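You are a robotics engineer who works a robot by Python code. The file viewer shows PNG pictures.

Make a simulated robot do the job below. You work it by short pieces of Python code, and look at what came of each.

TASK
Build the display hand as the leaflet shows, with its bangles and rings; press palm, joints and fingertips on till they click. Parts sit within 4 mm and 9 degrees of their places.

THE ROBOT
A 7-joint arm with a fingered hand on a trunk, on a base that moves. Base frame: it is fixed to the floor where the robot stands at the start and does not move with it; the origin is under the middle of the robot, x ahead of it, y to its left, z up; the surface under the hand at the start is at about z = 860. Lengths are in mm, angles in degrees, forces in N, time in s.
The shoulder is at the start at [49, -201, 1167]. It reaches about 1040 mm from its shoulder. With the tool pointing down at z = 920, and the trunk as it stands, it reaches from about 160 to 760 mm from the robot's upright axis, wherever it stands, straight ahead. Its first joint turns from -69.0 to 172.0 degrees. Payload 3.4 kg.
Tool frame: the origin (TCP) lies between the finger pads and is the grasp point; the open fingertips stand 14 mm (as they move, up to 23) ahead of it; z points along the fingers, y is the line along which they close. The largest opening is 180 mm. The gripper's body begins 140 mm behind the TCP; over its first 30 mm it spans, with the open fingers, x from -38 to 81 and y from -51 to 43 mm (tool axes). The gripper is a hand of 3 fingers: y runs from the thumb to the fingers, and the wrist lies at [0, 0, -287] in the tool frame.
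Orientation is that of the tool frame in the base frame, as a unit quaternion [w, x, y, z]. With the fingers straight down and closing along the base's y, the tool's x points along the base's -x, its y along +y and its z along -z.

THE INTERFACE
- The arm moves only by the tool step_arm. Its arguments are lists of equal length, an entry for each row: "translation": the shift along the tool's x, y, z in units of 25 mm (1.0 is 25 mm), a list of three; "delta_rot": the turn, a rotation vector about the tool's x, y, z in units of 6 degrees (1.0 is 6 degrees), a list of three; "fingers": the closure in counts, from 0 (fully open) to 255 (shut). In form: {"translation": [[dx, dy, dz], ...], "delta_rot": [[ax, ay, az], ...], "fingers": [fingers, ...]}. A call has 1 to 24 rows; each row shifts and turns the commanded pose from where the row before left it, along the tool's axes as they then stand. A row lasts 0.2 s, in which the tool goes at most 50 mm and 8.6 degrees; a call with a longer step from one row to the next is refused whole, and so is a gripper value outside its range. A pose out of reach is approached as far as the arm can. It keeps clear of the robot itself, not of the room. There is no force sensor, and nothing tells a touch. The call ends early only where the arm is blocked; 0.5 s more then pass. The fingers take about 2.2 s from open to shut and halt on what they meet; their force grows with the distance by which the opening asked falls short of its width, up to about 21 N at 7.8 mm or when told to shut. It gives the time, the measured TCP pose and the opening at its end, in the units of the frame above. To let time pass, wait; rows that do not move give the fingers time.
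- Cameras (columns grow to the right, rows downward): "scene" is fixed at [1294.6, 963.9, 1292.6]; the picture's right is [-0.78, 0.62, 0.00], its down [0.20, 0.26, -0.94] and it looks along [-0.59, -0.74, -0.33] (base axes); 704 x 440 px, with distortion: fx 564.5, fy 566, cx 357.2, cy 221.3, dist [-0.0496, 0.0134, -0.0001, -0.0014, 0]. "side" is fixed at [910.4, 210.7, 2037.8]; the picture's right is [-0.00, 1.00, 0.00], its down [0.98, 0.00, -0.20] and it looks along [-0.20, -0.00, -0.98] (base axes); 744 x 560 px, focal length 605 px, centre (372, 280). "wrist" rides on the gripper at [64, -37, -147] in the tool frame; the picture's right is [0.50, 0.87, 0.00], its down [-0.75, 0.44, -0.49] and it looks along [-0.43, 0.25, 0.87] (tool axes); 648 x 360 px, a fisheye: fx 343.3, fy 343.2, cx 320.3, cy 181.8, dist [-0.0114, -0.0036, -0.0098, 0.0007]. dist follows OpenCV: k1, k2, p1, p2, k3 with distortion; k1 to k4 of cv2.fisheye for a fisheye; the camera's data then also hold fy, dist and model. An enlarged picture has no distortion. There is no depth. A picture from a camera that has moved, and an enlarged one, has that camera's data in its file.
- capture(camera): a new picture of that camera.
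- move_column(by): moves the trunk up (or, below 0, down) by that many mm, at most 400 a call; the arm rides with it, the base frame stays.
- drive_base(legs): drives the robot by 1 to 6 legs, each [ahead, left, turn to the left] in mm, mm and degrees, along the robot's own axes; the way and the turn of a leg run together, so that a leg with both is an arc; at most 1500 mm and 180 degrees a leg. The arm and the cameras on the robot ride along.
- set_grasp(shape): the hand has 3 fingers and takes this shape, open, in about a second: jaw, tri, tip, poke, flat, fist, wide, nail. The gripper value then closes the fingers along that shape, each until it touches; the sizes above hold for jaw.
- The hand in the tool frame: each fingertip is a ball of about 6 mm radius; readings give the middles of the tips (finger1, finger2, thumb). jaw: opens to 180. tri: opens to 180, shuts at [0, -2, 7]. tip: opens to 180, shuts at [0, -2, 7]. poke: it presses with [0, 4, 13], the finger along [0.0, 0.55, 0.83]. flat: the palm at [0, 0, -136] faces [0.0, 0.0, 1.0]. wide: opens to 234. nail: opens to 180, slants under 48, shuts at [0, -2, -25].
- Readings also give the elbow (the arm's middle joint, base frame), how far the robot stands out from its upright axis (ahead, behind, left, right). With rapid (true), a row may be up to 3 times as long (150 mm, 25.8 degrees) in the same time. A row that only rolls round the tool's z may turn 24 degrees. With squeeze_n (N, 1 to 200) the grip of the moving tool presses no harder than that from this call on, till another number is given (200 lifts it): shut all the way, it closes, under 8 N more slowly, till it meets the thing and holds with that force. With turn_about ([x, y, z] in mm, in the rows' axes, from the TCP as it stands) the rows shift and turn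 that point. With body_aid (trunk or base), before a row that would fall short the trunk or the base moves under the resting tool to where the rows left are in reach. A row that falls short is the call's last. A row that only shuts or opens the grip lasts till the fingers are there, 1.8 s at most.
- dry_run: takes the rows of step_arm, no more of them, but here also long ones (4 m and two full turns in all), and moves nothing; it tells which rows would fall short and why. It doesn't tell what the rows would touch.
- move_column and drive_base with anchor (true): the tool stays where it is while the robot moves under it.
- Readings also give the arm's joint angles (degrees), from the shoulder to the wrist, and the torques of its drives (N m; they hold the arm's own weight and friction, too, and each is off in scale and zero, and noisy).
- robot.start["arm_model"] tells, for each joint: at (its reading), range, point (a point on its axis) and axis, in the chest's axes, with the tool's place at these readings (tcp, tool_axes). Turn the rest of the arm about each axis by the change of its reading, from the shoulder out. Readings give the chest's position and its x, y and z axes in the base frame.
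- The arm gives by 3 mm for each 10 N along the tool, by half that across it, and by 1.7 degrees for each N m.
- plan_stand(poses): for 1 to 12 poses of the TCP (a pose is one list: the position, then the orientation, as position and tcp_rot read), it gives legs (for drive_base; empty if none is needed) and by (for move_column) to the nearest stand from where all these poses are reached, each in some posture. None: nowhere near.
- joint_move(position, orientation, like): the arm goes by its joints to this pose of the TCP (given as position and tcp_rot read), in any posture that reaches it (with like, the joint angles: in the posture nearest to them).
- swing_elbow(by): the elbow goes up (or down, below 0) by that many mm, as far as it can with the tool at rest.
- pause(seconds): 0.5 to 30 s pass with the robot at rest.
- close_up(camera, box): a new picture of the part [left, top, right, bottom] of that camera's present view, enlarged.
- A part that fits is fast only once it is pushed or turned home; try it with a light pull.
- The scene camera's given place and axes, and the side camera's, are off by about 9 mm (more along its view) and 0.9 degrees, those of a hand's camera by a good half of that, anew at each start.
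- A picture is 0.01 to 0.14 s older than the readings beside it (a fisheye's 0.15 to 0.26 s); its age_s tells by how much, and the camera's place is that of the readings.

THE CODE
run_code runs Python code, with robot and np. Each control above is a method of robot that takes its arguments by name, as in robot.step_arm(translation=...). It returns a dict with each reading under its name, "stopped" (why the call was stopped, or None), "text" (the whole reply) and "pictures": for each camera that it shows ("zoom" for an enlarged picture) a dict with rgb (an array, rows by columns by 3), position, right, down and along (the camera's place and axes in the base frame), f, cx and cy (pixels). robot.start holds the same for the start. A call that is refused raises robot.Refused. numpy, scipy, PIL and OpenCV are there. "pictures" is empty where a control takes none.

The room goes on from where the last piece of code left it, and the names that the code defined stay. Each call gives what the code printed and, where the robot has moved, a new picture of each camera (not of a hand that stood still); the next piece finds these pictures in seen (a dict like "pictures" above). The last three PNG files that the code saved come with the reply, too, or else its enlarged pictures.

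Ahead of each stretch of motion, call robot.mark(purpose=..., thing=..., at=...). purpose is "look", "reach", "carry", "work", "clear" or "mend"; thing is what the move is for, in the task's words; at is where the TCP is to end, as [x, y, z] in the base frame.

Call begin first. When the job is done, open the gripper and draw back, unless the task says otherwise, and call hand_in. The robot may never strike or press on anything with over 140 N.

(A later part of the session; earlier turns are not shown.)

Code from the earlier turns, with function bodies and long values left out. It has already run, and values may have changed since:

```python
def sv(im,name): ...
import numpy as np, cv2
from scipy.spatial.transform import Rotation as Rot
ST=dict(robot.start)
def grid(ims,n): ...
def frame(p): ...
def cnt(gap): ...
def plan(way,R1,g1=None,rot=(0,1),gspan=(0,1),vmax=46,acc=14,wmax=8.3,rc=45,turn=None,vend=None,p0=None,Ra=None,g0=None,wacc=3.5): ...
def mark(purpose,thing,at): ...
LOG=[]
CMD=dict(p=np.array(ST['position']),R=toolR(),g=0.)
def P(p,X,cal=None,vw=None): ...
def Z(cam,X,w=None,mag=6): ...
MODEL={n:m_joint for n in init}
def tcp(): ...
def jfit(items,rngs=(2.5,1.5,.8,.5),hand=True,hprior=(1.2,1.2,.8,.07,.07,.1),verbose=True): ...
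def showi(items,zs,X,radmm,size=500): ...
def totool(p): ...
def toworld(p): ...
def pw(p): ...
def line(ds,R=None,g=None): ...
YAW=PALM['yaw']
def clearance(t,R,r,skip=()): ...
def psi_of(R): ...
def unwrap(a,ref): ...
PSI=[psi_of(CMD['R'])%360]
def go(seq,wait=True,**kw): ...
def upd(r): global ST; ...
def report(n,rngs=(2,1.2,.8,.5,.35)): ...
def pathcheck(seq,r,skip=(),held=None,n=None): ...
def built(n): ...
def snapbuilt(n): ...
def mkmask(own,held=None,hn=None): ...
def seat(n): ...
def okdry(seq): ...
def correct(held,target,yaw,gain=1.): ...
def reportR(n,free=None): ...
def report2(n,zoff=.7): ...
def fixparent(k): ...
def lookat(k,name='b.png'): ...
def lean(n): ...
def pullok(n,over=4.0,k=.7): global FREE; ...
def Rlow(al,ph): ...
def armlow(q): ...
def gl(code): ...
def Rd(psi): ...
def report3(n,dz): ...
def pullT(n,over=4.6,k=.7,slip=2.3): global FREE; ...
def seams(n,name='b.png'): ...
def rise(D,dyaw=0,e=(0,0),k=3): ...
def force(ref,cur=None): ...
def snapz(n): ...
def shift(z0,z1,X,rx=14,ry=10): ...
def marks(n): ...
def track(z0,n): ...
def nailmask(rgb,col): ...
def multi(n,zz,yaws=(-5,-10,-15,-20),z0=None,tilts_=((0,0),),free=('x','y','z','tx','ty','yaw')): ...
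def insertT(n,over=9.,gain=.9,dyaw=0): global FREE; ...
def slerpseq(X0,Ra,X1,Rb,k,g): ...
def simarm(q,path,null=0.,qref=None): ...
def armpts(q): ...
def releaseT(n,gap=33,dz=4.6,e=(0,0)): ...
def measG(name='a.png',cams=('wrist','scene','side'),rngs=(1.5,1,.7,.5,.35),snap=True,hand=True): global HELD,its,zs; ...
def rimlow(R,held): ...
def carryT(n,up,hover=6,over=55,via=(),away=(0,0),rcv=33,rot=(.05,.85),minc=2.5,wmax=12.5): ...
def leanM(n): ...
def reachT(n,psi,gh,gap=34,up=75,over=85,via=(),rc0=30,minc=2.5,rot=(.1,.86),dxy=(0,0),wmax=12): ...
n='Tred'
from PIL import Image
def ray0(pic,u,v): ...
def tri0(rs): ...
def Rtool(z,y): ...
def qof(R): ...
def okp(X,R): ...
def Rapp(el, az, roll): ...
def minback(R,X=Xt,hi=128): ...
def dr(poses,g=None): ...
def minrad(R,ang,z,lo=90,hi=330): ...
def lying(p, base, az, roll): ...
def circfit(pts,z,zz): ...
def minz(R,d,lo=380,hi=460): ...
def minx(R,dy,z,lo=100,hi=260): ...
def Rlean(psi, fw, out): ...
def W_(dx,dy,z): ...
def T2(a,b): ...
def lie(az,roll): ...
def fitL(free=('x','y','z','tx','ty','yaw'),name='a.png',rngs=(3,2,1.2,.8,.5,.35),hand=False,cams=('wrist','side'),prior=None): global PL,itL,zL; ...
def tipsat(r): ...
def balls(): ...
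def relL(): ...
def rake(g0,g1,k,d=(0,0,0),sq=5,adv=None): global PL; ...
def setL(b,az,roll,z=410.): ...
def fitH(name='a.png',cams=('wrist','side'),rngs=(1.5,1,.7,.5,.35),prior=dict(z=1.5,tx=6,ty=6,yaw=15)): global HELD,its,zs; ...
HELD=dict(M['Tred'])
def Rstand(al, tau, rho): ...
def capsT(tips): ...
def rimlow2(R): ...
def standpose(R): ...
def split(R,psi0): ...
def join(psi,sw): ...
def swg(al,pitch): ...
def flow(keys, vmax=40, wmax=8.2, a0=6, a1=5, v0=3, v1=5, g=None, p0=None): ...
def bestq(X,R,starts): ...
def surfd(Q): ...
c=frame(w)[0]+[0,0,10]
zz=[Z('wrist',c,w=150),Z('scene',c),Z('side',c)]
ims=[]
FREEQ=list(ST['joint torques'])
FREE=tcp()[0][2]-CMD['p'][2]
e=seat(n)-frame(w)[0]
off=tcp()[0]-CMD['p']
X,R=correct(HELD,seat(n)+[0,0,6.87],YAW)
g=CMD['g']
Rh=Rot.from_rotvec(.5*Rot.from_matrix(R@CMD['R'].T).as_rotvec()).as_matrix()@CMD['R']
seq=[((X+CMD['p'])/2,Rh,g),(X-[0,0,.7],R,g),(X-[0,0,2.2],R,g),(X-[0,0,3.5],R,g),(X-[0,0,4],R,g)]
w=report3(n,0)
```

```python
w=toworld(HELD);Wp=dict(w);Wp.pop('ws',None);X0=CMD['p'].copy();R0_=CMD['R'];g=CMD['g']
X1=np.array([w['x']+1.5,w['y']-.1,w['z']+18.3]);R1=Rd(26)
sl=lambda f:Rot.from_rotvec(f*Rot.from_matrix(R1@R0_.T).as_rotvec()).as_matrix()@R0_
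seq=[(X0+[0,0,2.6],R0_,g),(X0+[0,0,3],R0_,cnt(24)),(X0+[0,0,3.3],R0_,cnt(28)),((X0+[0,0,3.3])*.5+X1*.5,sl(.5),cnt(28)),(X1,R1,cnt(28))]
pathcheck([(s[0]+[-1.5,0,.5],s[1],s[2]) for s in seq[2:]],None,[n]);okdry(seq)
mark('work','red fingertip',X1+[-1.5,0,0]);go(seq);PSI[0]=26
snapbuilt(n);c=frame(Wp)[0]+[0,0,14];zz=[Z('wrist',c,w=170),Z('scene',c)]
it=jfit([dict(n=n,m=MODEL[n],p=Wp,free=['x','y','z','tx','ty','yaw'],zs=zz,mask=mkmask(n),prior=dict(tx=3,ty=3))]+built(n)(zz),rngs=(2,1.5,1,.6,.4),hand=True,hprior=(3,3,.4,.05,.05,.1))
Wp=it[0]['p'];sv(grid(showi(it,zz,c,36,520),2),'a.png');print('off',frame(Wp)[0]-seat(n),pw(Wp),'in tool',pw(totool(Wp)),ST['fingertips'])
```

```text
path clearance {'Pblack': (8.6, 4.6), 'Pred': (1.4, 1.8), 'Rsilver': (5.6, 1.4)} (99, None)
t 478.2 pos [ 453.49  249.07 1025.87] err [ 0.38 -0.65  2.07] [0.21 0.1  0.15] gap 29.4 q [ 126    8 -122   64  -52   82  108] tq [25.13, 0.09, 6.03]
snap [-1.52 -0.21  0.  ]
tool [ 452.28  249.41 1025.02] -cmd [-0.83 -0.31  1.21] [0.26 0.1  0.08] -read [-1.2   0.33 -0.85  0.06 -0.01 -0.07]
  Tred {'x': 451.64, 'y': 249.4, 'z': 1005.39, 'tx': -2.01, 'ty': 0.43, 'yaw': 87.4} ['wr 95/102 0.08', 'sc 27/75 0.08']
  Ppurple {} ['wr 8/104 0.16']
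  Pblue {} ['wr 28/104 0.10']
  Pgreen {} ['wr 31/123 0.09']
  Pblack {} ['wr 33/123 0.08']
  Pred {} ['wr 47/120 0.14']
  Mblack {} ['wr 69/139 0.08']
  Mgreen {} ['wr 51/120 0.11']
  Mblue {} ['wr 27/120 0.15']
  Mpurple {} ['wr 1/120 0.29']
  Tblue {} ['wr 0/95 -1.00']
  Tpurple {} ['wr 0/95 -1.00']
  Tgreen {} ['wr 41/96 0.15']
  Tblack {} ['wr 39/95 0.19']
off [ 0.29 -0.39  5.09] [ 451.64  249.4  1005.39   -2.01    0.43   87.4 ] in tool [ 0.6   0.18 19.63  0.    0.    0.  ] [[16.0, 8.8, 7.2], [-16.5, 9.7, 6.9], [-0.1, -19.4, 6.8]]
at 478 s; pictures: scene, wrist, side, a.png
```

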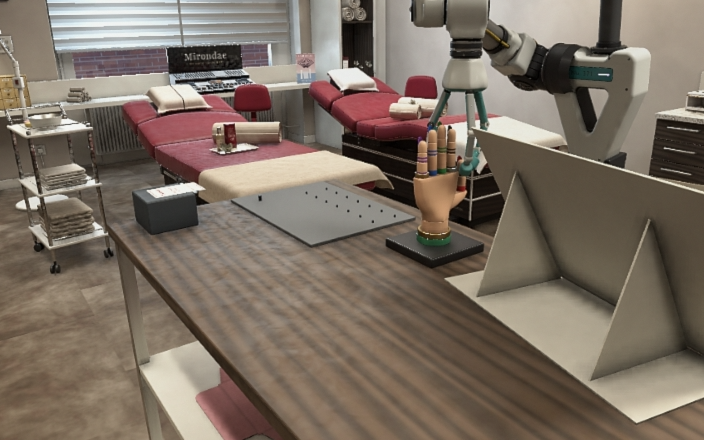

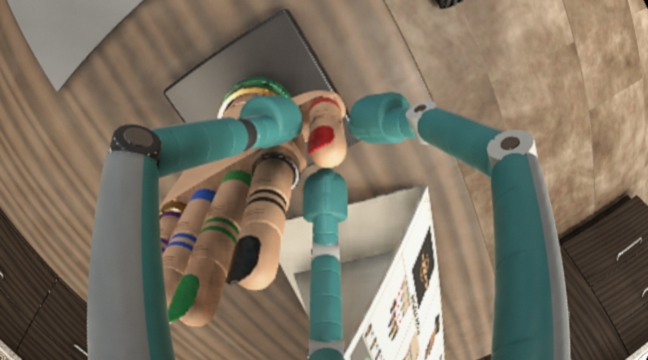

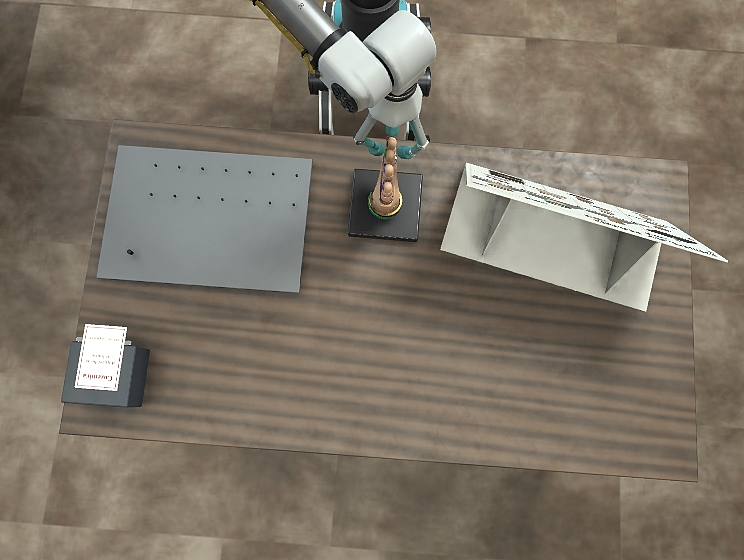

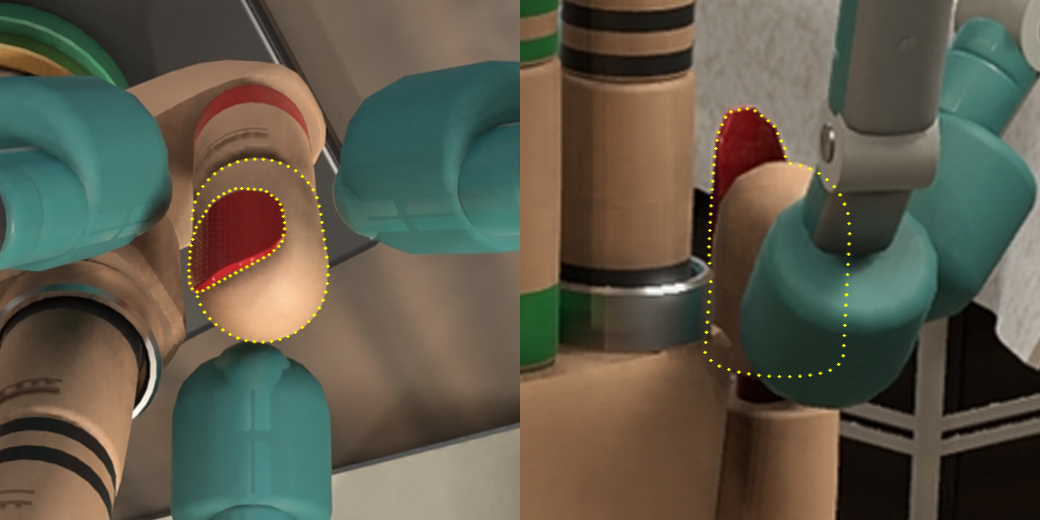

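```python
FREEQ=list(ST['joint torques']);FREE=tcp()[0][2]-CMD['p'][2];HELD=totool(Wp);HELD['ws']=0.
X=CMD['p']+[-.4,.3,-.6];R=CMD['R'];R2=Rot.from_euler('x',1.3,degrees=True).as_matrix()@R;D=5.1+7.5
seq=[(X,R,cnt(23)),(X,R,cnt(19)),(X,R,cnt(15)),(X,R,255.)]
mark('work','red fingertip',X-[0,0,D]);go(seq,wait=False,squeeze_n=11)
assert ST['finger_gap']>15
go([(X-[0,0,z],R2,255.) for z in (1.5,3.5,5.8,8.2,10.6,D)])
w=report3(n,-3.2);print('force',force(FREEQ),'gives',round(tcp()[0][2]-CMD['p'][2]-FREE,2));seams(n)
```

```text
t 480.2 pos [ 453.5   249.19 1025.42] err [ 0.79 -0.83  2.21] [0.22 0.13 0.16] gap 19.5 q [ 125    8 -122   64  -52   82  108] tq [26.33, 1.35, 6.2]
t 482.1 pos [ 453.67  250.8  1018.39] err [0.96 0.78 7.79] [ 0.34 -0.37  0.  ] gap 20.0 q [ 125    9 -121   65  -52   80  108] tq [19.42, -1.68, 3.3]
snap [-2.13 -0.81  0.  ]
tool-cmd [-0.79  0.44  7.29] tool-read [-1.75 -0.35 -0.5 ] in hand [ 0.95 -1.1  17.31  0.55 -1.09 -2.22] 0.09 
held [ 451.66  249.56 1000.55    0.53    0.48   85.1 ]
off [ 0.31 -0.22  0.25] yaw -0.74 [-0.24  0.24] [[10.7, 7.7, 6.1], [-10.0, 5.4, 6.5], [-0.8, -14.5, 5.8]]
force [ -0.9   0.7 -10. ] gives 6.07
at 482 s; pictures: scene, wrist, side, a.png, b.png
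```

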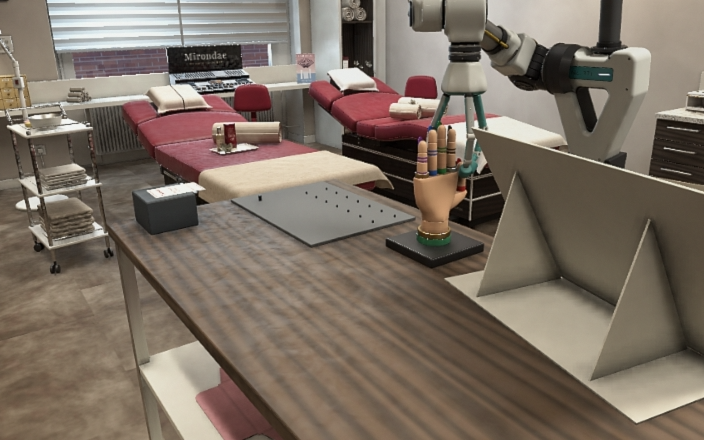

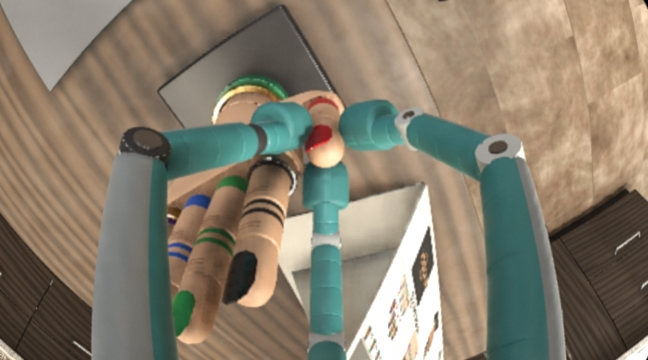

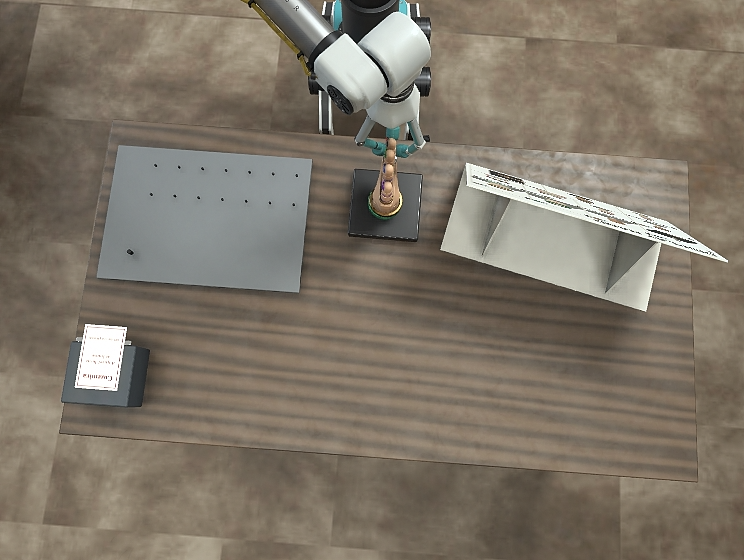

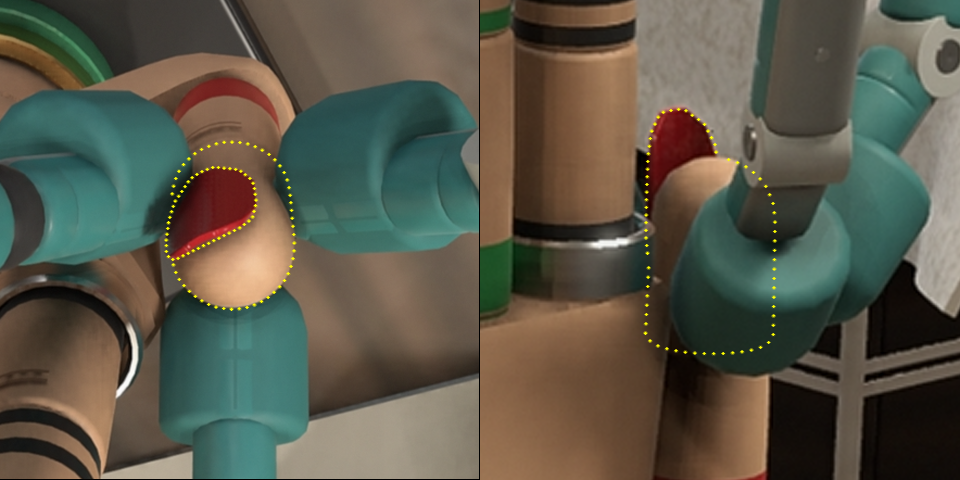

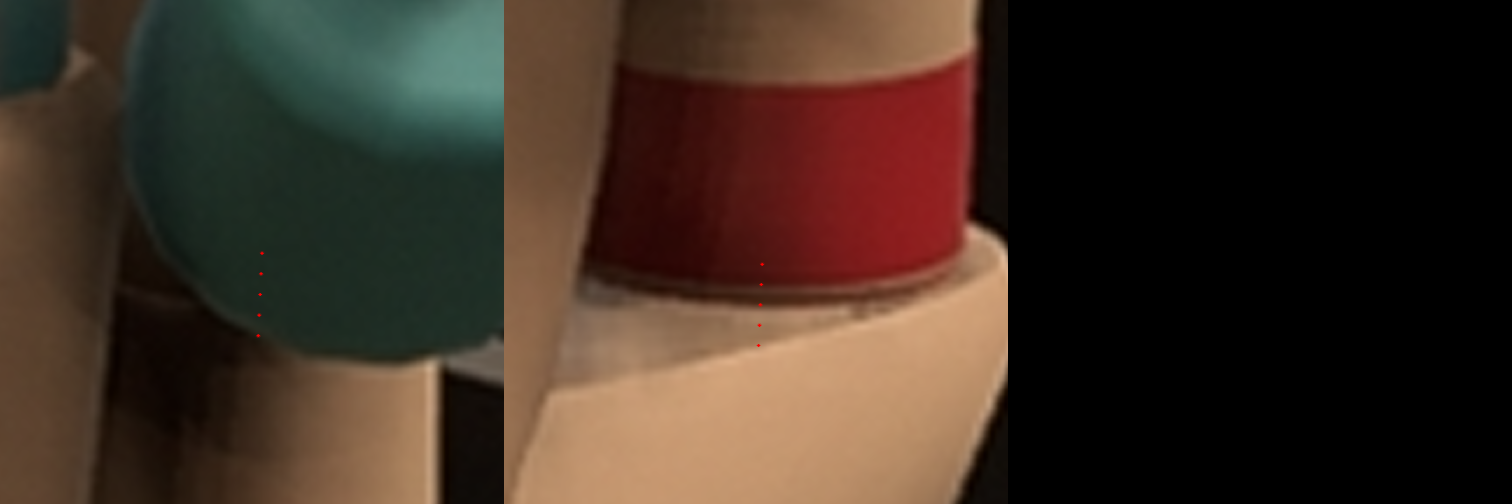

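```python
mark('work','red fingertip',tcp()[0]-[0,0,1]);go(line([[0,0,-1.5],[0,0,-2.8],[0,0,-2.8]]))
w=report3(n,-.7);print('force',force(FREEQ),'gives',round(tcp()[0][2]-CMD['p'][2]-FREE,2));Z0=snapz(n);print(marks(n))
```

```text
t 483.3 pos [ 453.47  250.04 1017.41] err [0.75 0.02 9.6 ] [ 0.21 -0.36 -0.1 ] gap 21.3 q [ 125   10 -121   66  -52   80  108] tq [17.74, -1.19, 1.91]
snap [-1.57 -0.22  0.  ]
tool-cmd [-0.75  0.12  9.09] tool-read [-1.51  0.1  -0.52] in hand [ 0.75 -0.79 16.4   0.14 -2.3  -1.86] 0.1 
held [ 451.73  249.55 1000.47    1.6     0.02   85.36]
off [ 0.39 -0.24  0.17] yaw -0.48 [-0.25  0.04] [[10.7, 7.7, 6.1], [-9.5, 5.9, 5.4], [-0.8, -14.5, 5.8]]
force [ -1.3  -0.9 -12.7] gives 7.88
{'T': array([ 451.17,  241.77, 1028.82]), 'P': array([459.23, 255.97, 980.97])}
at 483 s; pictures: scene, wrist, side, a.png
```

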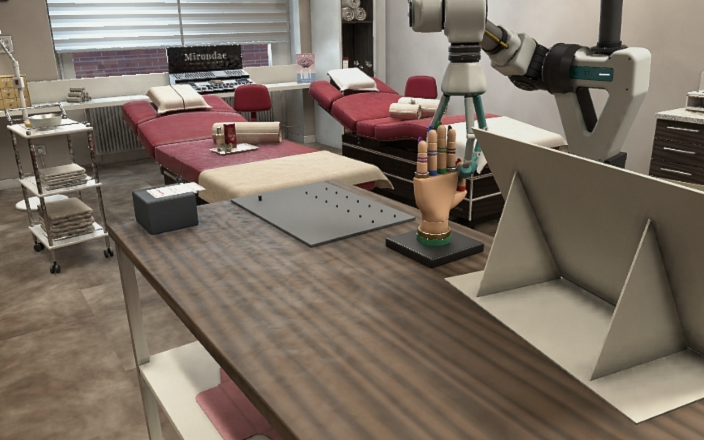

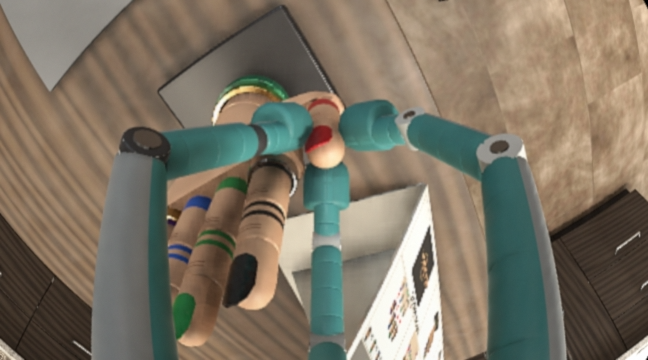

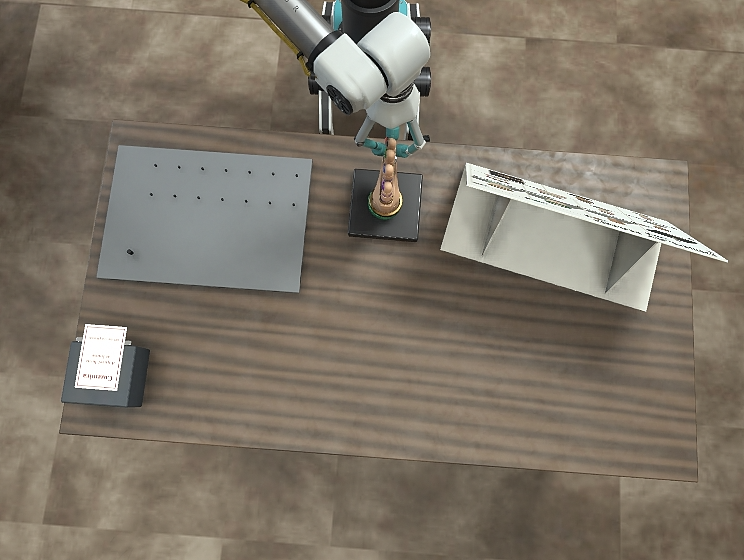

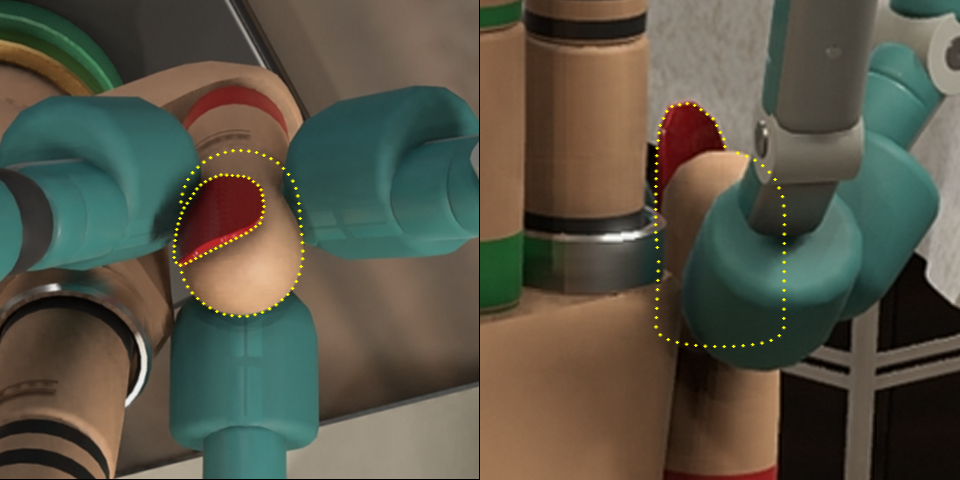

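```python
rise(11.5,k=4);Z1=track(Z0,n);print('tool-cmd',tcp()[0]-CMD['p'],'free',FREE,ST['fingertips']);seams(n)
```

```text
t 485.6 pos [ 452.52  250.29 1020.94] err [-0.19  0.27  1.63] [ 0.15 -0.12 -0.03] gap 20.5 q [ 125   10 -121   66  -52   80  109] tq [27.97, 0.09, 8.04]
{'T': [0.67, 0.96, 0.99], 'P': [0.25, 0.79, 0.99]} force [-1.5  0.6  5.2]
tool-cmd [-0.19  0.27  1.63] free 1.2128386282970496 [[10.7, 6.4, 5.2], [-10.6, 5.6, 6.5], [-0.8, -14.5, 5.8]]
at 486 s; pictures: scene, wrist, side, b.png
```

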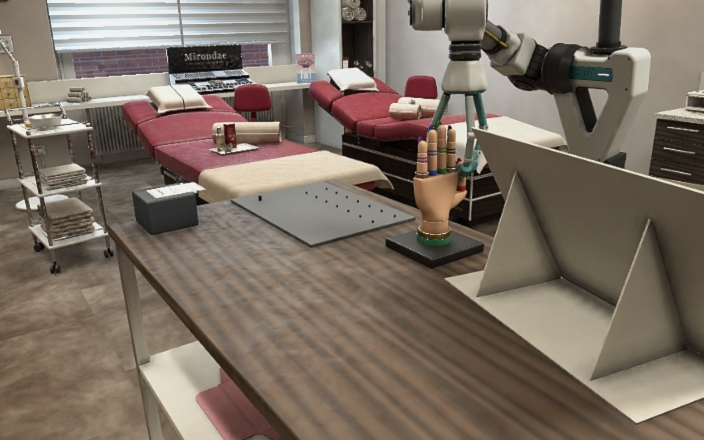

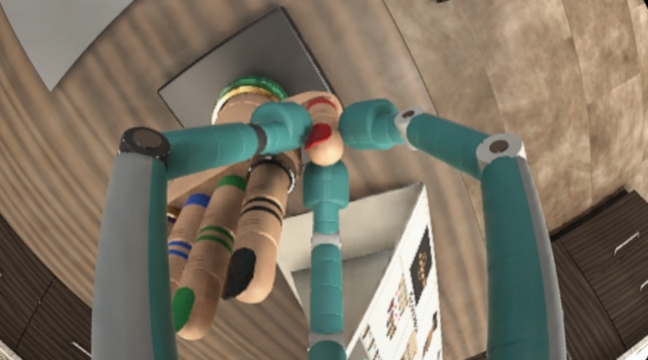

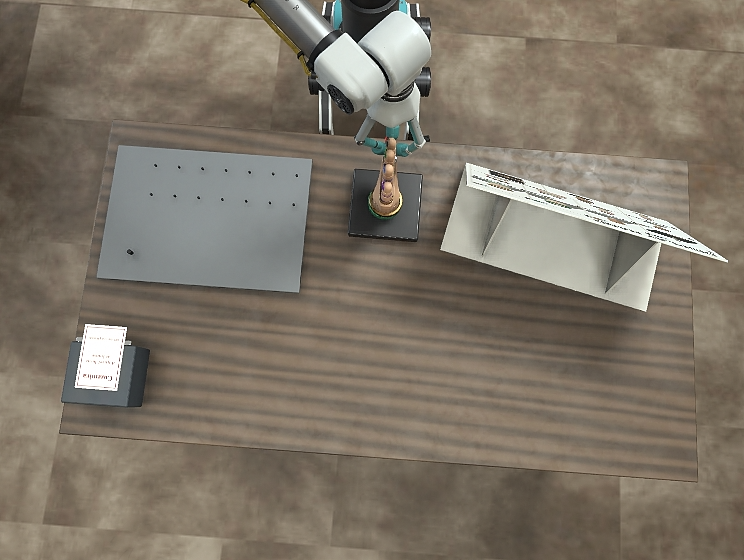

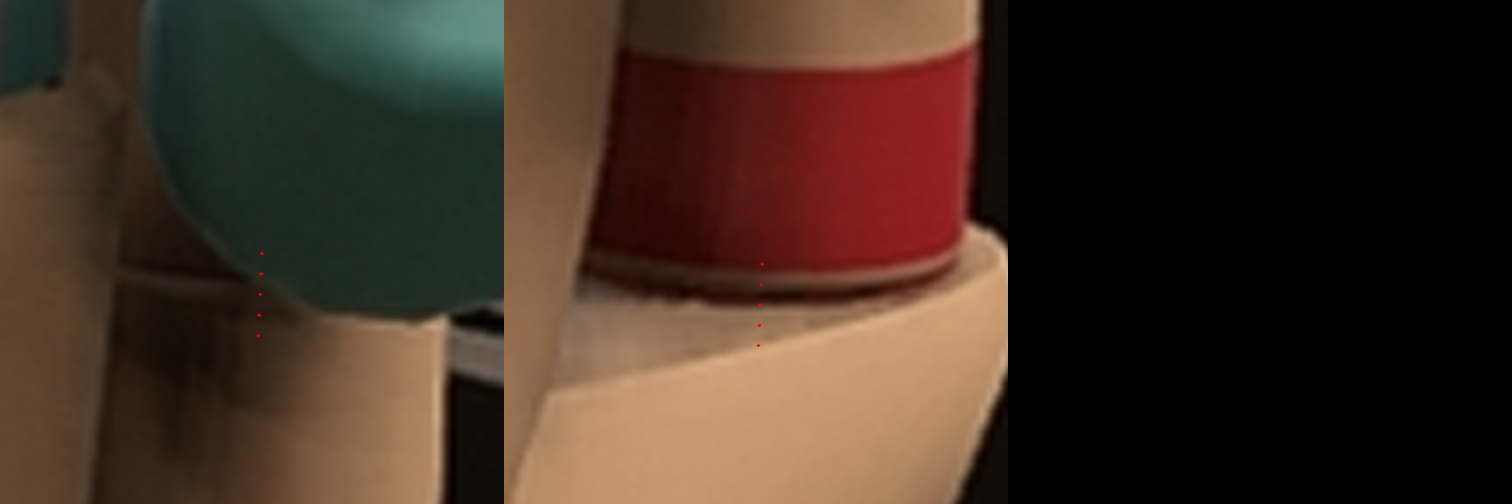

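```python
r=robot.pause(seconds=1);upd(r);Z2=track(Z0,n)
rise(1.5,k=2);Z3=track(Z0,n);print('tool-cmd',tcp()[0]-CMD['p'],ST['fingertips']);seams(n)
for L in LOG[-10:]: print(L[0],np.round(L[1][2],1),np.round(L[3][2],1),L[6][:4])
```

```text
t 486.6 pos [ 452.52  250.35 1020.94] err [-0.19  0.33  1.64] [ 0.15 -0.12 -0.02] gap 20.5 q [ 125   10 -121   66  -52   80  109] tq [27.86, 0.5, 8.02]
{'T': [0.67, 0.96, 0.99], 'P': [0.25, 0.79, 1.0]} force [-1.8  0.1  5.3]
t 488.8 pos [ 453.59  249.95 1023.43] err [ 0.88 -0.07  2.62] [ 0.28 -0.15 -0.08] gap 19.9 q [ 125   10 -121   66  -52   81  108] tq [28.79, 0.65, 8.15]
{'T': [0.0, 3.24, 0.99], 'P': [0.25, 1.14, 1.0]} force [-1.4 -0.1  6.6]
tool-cmd [ 0.88 -0.07  2.62] [[10.7, 6.4, 5.2], [-10.6, 5.6, 6.5], [-0.8, -14.5, 5.8]]
471.1 1030.2 1030.4 [25.67, 1.11, 5.78, -5.43]
473.8 1018.4 1020.7 [25.01, 0.81, 4.69, -4.73]
475.9 1014.4 1018.0 [22.91, 0.77, 3.98, -4.14]
478.2 1023.8 1025.9 [25.13, 0.09, 6.03, -5.39]
480.2 1023.2 1025.4 [26.33, 1.35, 6.2, -5.2]
482.1 1010.6 1018.4 [19.42, -1.68, 3.3, -2.76]
483.3 1007.8 1017.4 [17.74, -1.19, 1.91, -1.99]
485.6 1019.3 1020.9 [27.97, 0.09, 8.04, -5.78]
486.6 1019.3 1020.9 [27.86, 0.5, 8.02, -5.53]
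488.8 1020.8 1023.4 [28.79, 0.65, 8.15, -5.91]
at 489 s; pictures: scene, wrist, side, b.png
```

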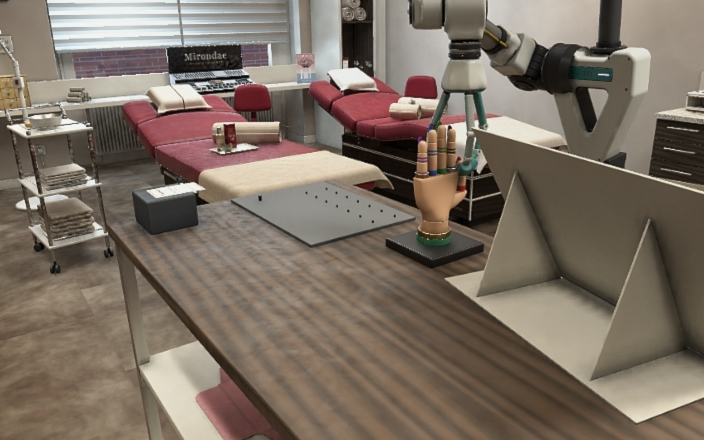

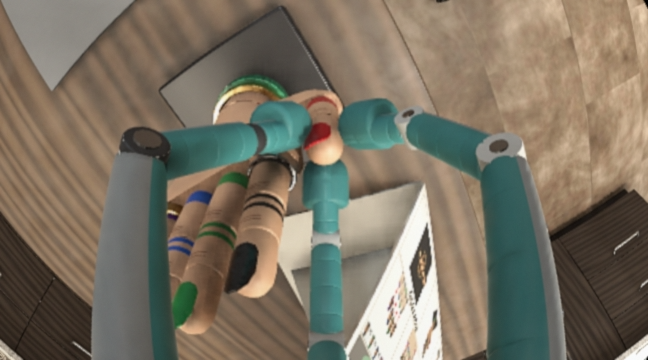

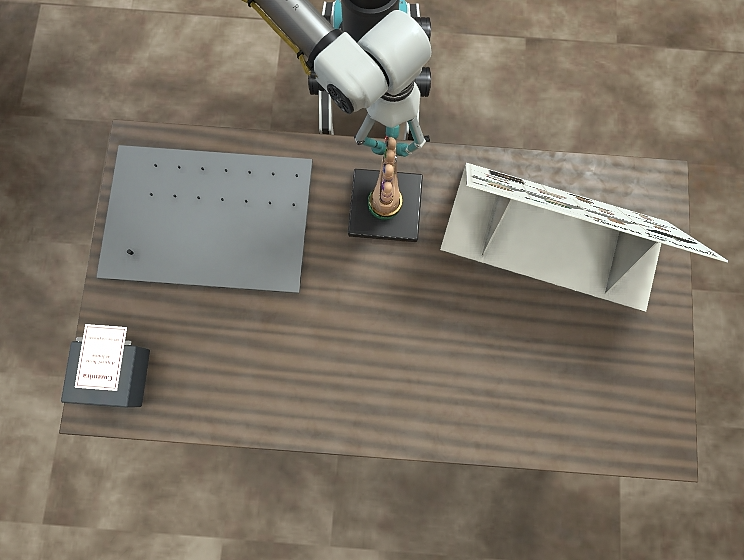

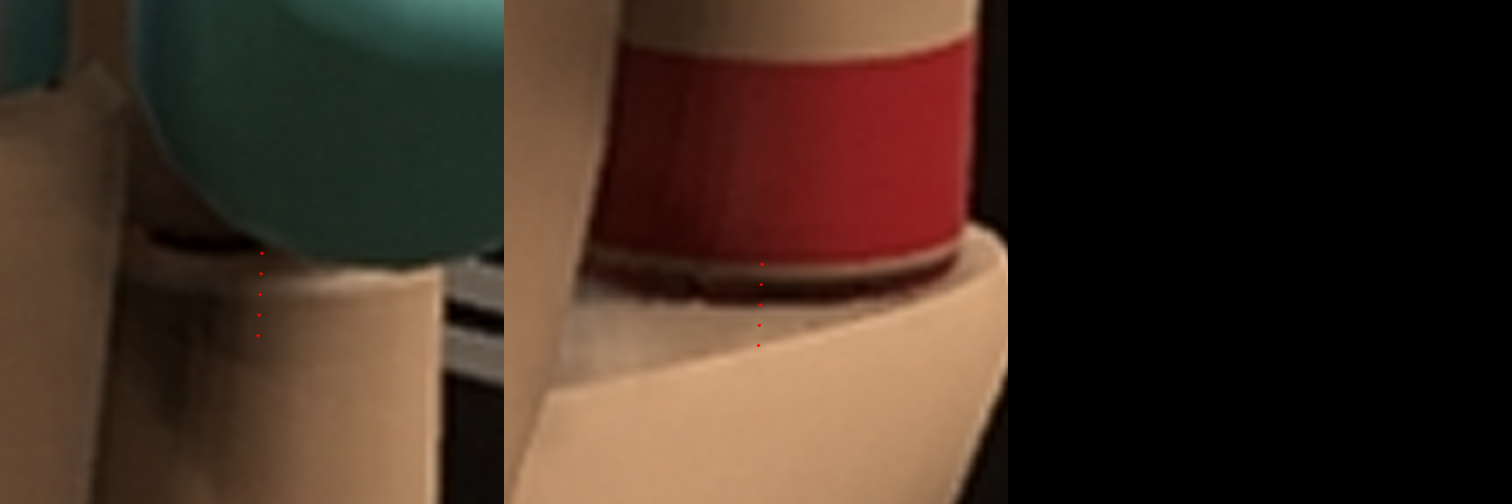

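```python
last=None
for L in LOG:
    p=L[3]
    if 440<p[0]<570 and 225<p[1]<265 and p[2]>940 and L[0]<400:
        if last is None or L[0]-last>6: print('---')
        last=L[0];print(L[0],np.round(p[:2]).astype(int),'cmd',round(L[1][2],1),'z',round(p[2],1),'err',round(p[2]-L[1][2],1),L[6][0],L[6][2],L[6][3])
```

```text
---
17.1 [518 247] cmd 985.2 z 985.3 err 0.1 22.04 8.71 -1.33
18.0 [520 243] cmd 979.2 z 979.4 err 0.1 21.92 8.54 -1.4
---
30.4 [518 243] cmd 947.8 z 948.5 err 0.7 21.73 8.65 -1.04
---
45.6 [518 241] cmd 945.5 z 947.5 err 2.1 21.77 8.54 -1.42
---
63.7 [520 236] cmd 1017.7 z 1019.1 err 1.4 21.97 8.89 -1.79
64.7 [517 232] cmd 1013.4 z 1012.9 err -0.5 23.06 8.77 -1.99
66.2 [518 234] cmd 993.9 z 996.8 err 2.8 20.7 7.54 -1.25
67.2 [518 233] cmd 988.9 z 994.3 err 5.3 17.3 4.24 -0.99
68.2 [519 232] cmd 996.4 z 995.9 err -0.5 23.68 9.92 -1.21
70.0 [518 232] cmd 994.6 z 995.8 err 1.1 21.89 8.42 -1.8
---
81.4 [556 242] cmd 1056.6 z 1058.2 err 1.6 22.16 8.42 -1.71
82.4 [554 245] cmd 1050.9 z 1051.7 err 0.8 22.82 7.92 -2.08
82.9 [555 245] cmd 1050.9 z 1051.5 err 0.6 22.14 8.13 -1.76
84.9 [554 245] cmd 1037.3 z 1042.9 err 5.5 18.4 4.4 -0.48
86.5 [554 245] cmd 1035.8 z 1043.0 err 7.1 16.63 3.22 -0.68
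88.0 [556 245] cmd 1035.8 z 1041.0 err 5.2 17.59 3.68 -0.41
89.4 [556 245] cmd 1043.3 z 1042.8 err -0.5 23.89 9.01 -1.53
91.0 [556 245] cmd 1045.3 z 1043.2 err -2.1 25.5 10.39 -2.35
92.8 [556 245] cmd 1042.7 z 1042.4 err -0.3 23.05 8.6 -1.9
---
106.6 [531 245] cmd 1065.4 z 1064.9 err -0.5 21.78 8.11 -3.36
109.4 [532 245] cmd 1047.0 z 1051.0 err 4.0 19.39 6.24 -1.72
110.6 [534 244] cmd 1044.4 z 1049.5 err 5.1 18.22 5.43 -1.53
111.9 [534 244] cmd 1052.7 z 1050.3 err -2.5 24.85 10.64 -3.32
113.6 [535 243] cmd 1051.0 z 1051.6 err 0.6 22.03 8.21 -2.86
---
126.4 [505 245] cmd 1067.0 z 1068.0 err 1.0 20.59 7.89 -3.72
128.0 [506 242] cmd 1063.5 z 1064.3 err 0.8 20.62 7.93 -3.46
130.1 [506 242] cmd 1048.4 z 1053.4 err 5.0 16.6 3.97 -1.82
131.8 [507 241] cmd 1056.4 z 1055.1 err -1.3 22.43 9.21 -4.47
133.4 [507 243] cmd 1056.6 z 1056.8 err 0.2 20.16 7.83 -3.24
---
161.2 [482 247] cmd 1063.2 z 1062.9 err -0.4 19.9 7.39 -4.27
164.3 [484 246] cmd 1043.9 z 1048.6 err 4.7 16.58 4.83 -2.73
165.7 [485 247] cmd 1051.9 z 1050.1 err -1.9 22.44 9.62 -5.14
167.5 [482 246] cmd 1052.4 z 1052.4 err 0.1 19.72 7.37 -4.04
---
179.5 [450 248] cmd 1014.4 z 1013.9 err -0.5 19.16 7.11 -4.02
182.5 [454 248] cmd 996.0 z 999.9 err 4.0 16.45 5.11 -2.39
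183.9 [454 247] cmd 1003.2 z 1001.0 err -2.2 20.91 9.15 -4.24
185.8 [454 248] cmd 1003.4 z 1004.0 err 0.6 19.39 7.29 -3.46
---
196.6 [484 247] cmd 1073.8 z 1074.1 err 0.3 19.11 6.98 -4.53
199.7 [485 245] cmd 1029.4 z 1028.9 err -0.5 19.62 7.14 -4.16
201.1 [483 247] cmd 1030.4 z 1030.5 err 0.1 19.68 7.21 -4.0
---
213.9 [557 240] cmd 1070.0 z 1071.7 err 1.7 21.08 7.52 -4.53
217.0 [554 239] cmd 1028.8 z 1036.8 err 8.1 14.36 3.25 -1.11
219.4 [555 241] cmd 1029.8 z 1030.6 err 0.8 21.47 7.54 -3.85
---
230.8 [482 246] cmd 1089.2 z 1091.1 err 1.9 17.76 6.53 -5.27
233.7 [482 247] cmd 1066.8 z 1072.4 err 5.6 14.36 3.84 -2.94
235.0 [482 246] cmd 1073.9 z 1073.9 err 0.0 18.96 7.17 -5.31
236.0 [481 247] cmd 1076.1 z 1074.8 err -1.3 19.58 7.98 -6.73
237.8 [483 248] cmd 1075.9 z 1076.4 err 0.5 18.14 6.55 -5.34
---
247.5 [506 246] cmd 1097.9 z 1099.8 err 1.9 18.13 5.86 -5.74
250.4 [506 246] cmd 1075.9 z 1081.1 err 5.3 14.25 2.92 -3.92
251.7 [504 245] cmd 1084.2 z 1082.9 err -1.4 20.75 7.2 -6.86
253.5 [506 244] cmd 1084.3 z 1085.1 err 0.8 18.24 5.89 -5.8
---
265.0 [530 244] cmd 1093.6 z 1093.7 err 0.1 20.31 7.2 -4.8
268.3 [530 243] cmd 1072.8 z 1078.1 err 5.3 17.83 5.41 -3.48
269.7 [528 243] cmd 1081.1 z 1080.0 err -1.1 22.85 9.01 -5.53
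271.2 [529 242] cmd 1090.1 z 1092.2 err 2.1 19.79 7.14 -4.7
274.1 [528 244] cmd 1068.6 z 1075.8 err 7.2 15.0 2.88 -2.11
275.5 [530 243] cmd 1078.7 z 1078.5 err -0.2 23.03 9.3 -5.64
277.4 [531 242] cmd 1079.5 z 1081.7 err 2.3 20.7 7.56 -4.5
---
289.6 [555 241] cmd 1078.4 z 1080.9 err 2.5 21.33 7.34 -4.57
292.8 [552 242] cmd 1054.8 z 1062.2 err 7.4 15.75 3.37 -2.0
294.1 [553 241] cmd 1065.5 z 1064.8 err -0.6 23.51 8.91 -5.07
296.0 [554 241] cmd 1065.8 z 1066.9 err 1.1 21.36 7.44 -4.59
---
307.6 [531 243] cmd 1107.9 z 1110.8 err 2.9 20.49 7.24 -4.73
310.7 [531 244] cmd 1084.5 z 1090.3 err 5.9 17.18 4.76 -3.36
311.8 [531 244] cmd 1082.3 z 1090.1 err 7.8 16.15 3.9 -2.84
313.5 [530 244] cmd 1093.3 z 1094.0 err 0.7 22.6 9.12 -5.58
314.5 [530 244] cmd 1090.3 z 1093.1 err 2.8 19.94 7.19 -4.52
316.1 [529 244] cmd 1080.8 z 1088.6 err 7.8 15.29 3.18 -2.11
317.8 [530 244] cmd 1087.4 z 1089.9 err 2.5 19.78 6.73 -4.22
318.8 [530 244] cmd 1089.0 z 1090.4 err 1.4 21.26 7.75 -4.66
319.6 [530 244] cmd 1089.9 z 1091.3 err 1.4 22.18 8.66 -5.6
320.6 [530 244] cmd 1089.9 z 1091.2 err 1.3 21.9 8.29 -5.25
323.0 [530 243] cmd 1087.0 z 1089.7 err 2.7 19.36 6.44 -4.0
324.9 [530 242] cmd 1089.0 z 1090.1 err 1.1 20.43 7.19 -4.7
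---
335.6 [557 239] cmd 1091.7 z 1094.0 err 2.3 20.96 7.6 -4.4
338.8 [555 240] cmd 1064.3 z 1072.0 err 7.7 15.4 2.62 -1.75
340.2 [554 241] cmd 1072.3 z 1074.2 err 1.8 21.8 7.56 -3.53
341.2 [555 242] cmd 1073.3 z 1074.5 err 1.2 22.14 8.59 -4.51
341.8 [555 242] cmd 1068.7 z 1072.9 err 4.2 18.79 6.17 -2.79
343.6 [555 241] cmd 1073.2 z 1074.0 err 0.8 21.68 7.67 -4.4
---
372.9 [508 246] cmd 1116.7 z 1119.0 err 2.3 20.63 7.8 -3.86
376.1 [509 243] cmd 1089.2 z 1097.8 err 8.6 14.68 2.34 -1.33
377.3 [511 244] cmd 1098.9 z 1098.7 err -0.2 21.22 7.73 -3.65
378.1 [511 245] cmd 1093.7 z 1098.2 err 4.5 17.26 5.15 -2.9
380.0 [508 244] cmd 1098.2 z 1099.4 err 1.2 20.6 7.8 -3.78
---
392.6 [484 246] cmd 1106.1 z 1106.1 err -0.0 19.88 7.64 -3.95
395.8 [484 247] cmd 1083.0 z 1089.2 err 6.2 15.34 3.64 -2.14
397.5 [485 245] cmd 1091.6 z 1091.0 err -0.6 21.67 9.32 -4.68
398.1 [486 245] cmd 1086.1 z 1089.8 err 3.7 17.99 6.35 -3.11
399.9 [484 247] cmd 1090.6 z 1091.6 err 0.9 20.22 7.85 -3.6
at 489 s; pictures: none, as the robot has not moved
```

```python
mark('mend','red fingertip',tcp()[0]+[0,0,8.5]);go(line([[0,0,1.5],[0,0,3.5],[0,0,6],[0,0,8],[0,0,8.8]]))
Z4=track(Z0,n);w=report3(n,1.6);print('tool-cmd',tcp()[0]-CMD['p'],ST['joint torques']);seams(n)
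```

```text
t 491.2 pos [ 452.22  250.62 1030.13] err [-0.5   0.6   0.52] [ 0.19 -0.14  0.03] gap 20.7 q [ 126    9 -121   65  -52   82  108] tq [25.65, 0.35, 6.25]
{'T': [-2.77, -2.54, 0.15], 'P': [0.25, 2.01, 0.99]} force [-0.9 -0.5  0.9]
snap [-1.3  -0.82  0.  ]
tool-cmd [-1.64  0.03  0.31] tool-read [-1.14 -0.58 -0.21] in hand [ 1.47 -2.16 18.32  0.57 -2.63 -0.02] 0.07 
held [ 450.74  247.96 1011.53    1.95    0.67   87.3 ]
off [-0.61 -1.82 11.23] yaw 1.46 [-1.11 -1.68] [[12.2, 5.0, 6.2], [-8.8, 5.3, 5.1], [-0.6, -15.3, 6.2]]
tool-cmd [-1.64  0.03  0.31] [25.65, 0.35, 6.25, -4.9, 0.6, 0.22, -0.05]
at 491 s; pictures: scene, wrist, side, a.png, b.png
```

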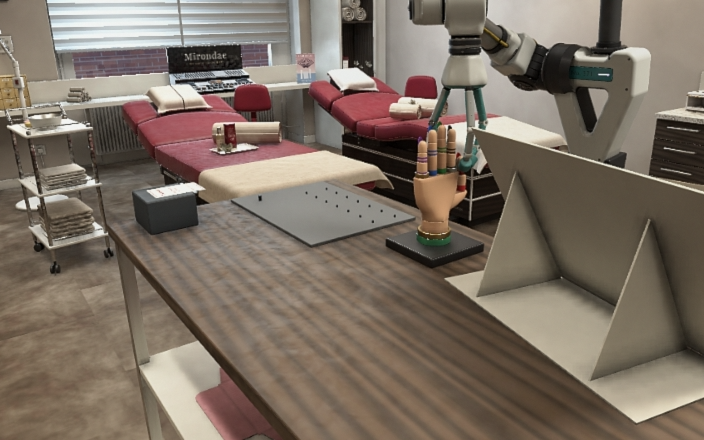

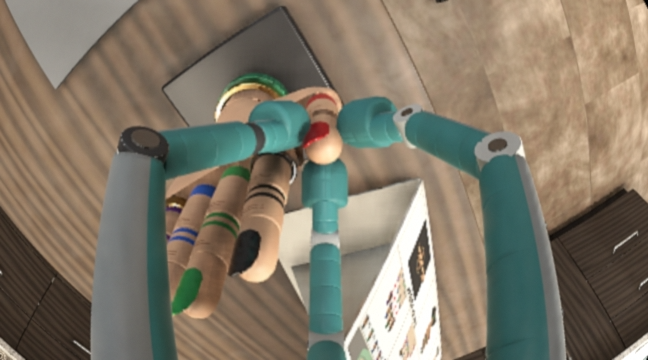

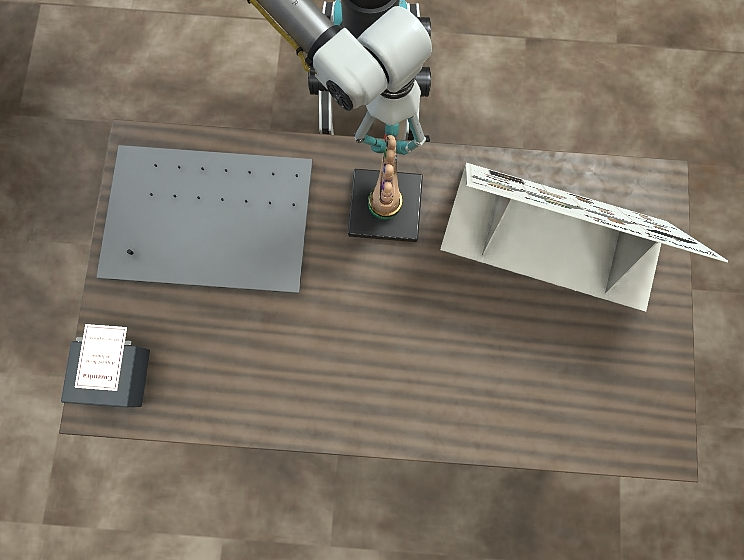

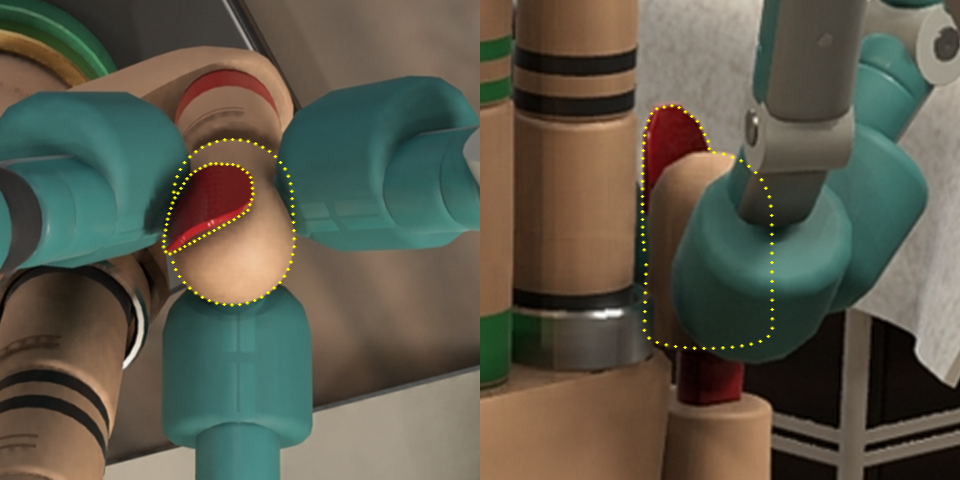

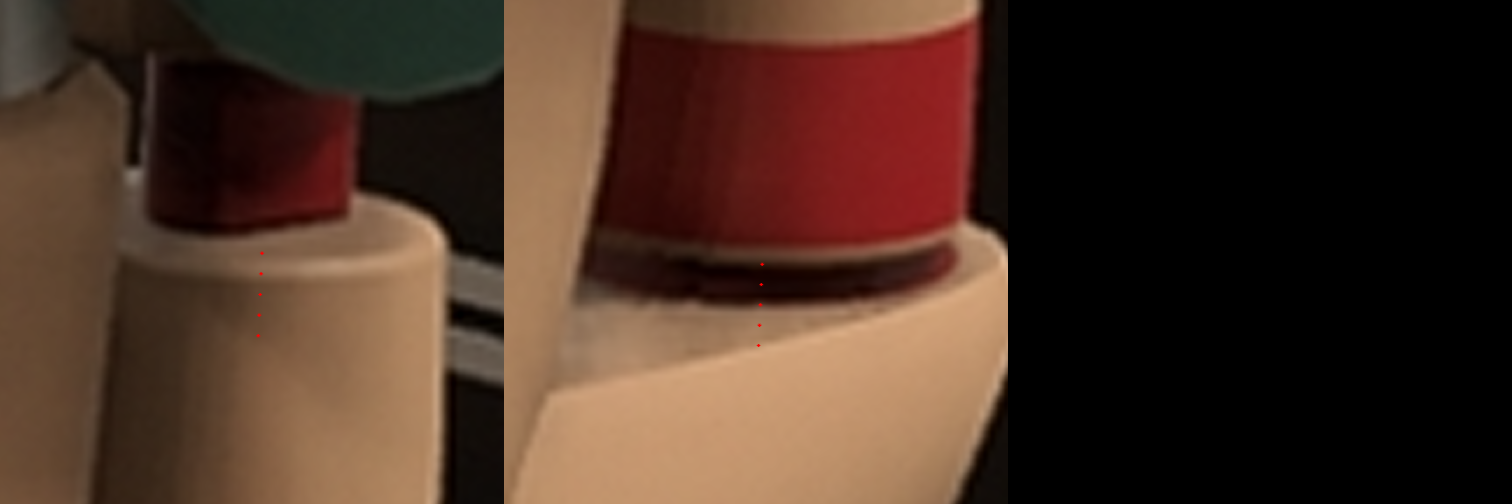

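```python
FREEQ=[25.7,.6,6.1,-5.2]+list(ST['joint torques'][4:]);FREE=.5
w=toworld(HELD);X,R=correct(HELD,seat(n)+[.3,-.25,12.2],YAW);print(X-CMD['p'],split(R,26));g=255.
seq=[(CMD['p']+[0,0,1],CMD['R'],g),(X,R,g),(X,R,g)]+[(X-[0,0,z],R,g) for z in (.8,2.2,4.2,6.5,8.5)]
mark('work','red fingertip',X-[0,0,8.5]);go(seq);PSI[0]=unwrap(psi_of(R),PSI[0])
w=report3(n,-.8);print('force',force(FREEQ),'gives',round(tcp()[0][2]-CMD['p'][2]-FREE,2));seams(n)
```

```text
[0.76 2.19 0.89] (np.float64(24.545345801592248), array([-0.66, -0.66]))
t 493.6 pos [ 454.4   251.48 1027.08] err [ 0.93 -0.73  5.08] [ 0.36  0.02 -0.12] gap 21.4 q [ 126    8 -122   64  -52   82  110] tq [21.08, -1.04, 4.11]
snap [-2.28  0.35  0.  ]
tool-cmd [-1.24 -0.26  4.68] tool-read [-2.17  0.47 -0.41] in hand [ 1.73 -2.58 17.34  2.   -0.28 -1.98] -0.02 
held [ 451.91  248.81 1009.34   -2.06    1.75   83.69]
off [ 0.57 -0.97  9.04] yaw -2.14 [0.27 0.  ] [[11.1, 6.1, 5.6], [-9.7, 4.6, 5.9], [-0.6, -15.3, 6.2]]
force [ 0.5  1.2 -8.2] gives 4.18
at 494 s; pictures: scene, wrist, side, a.png, b.png
```

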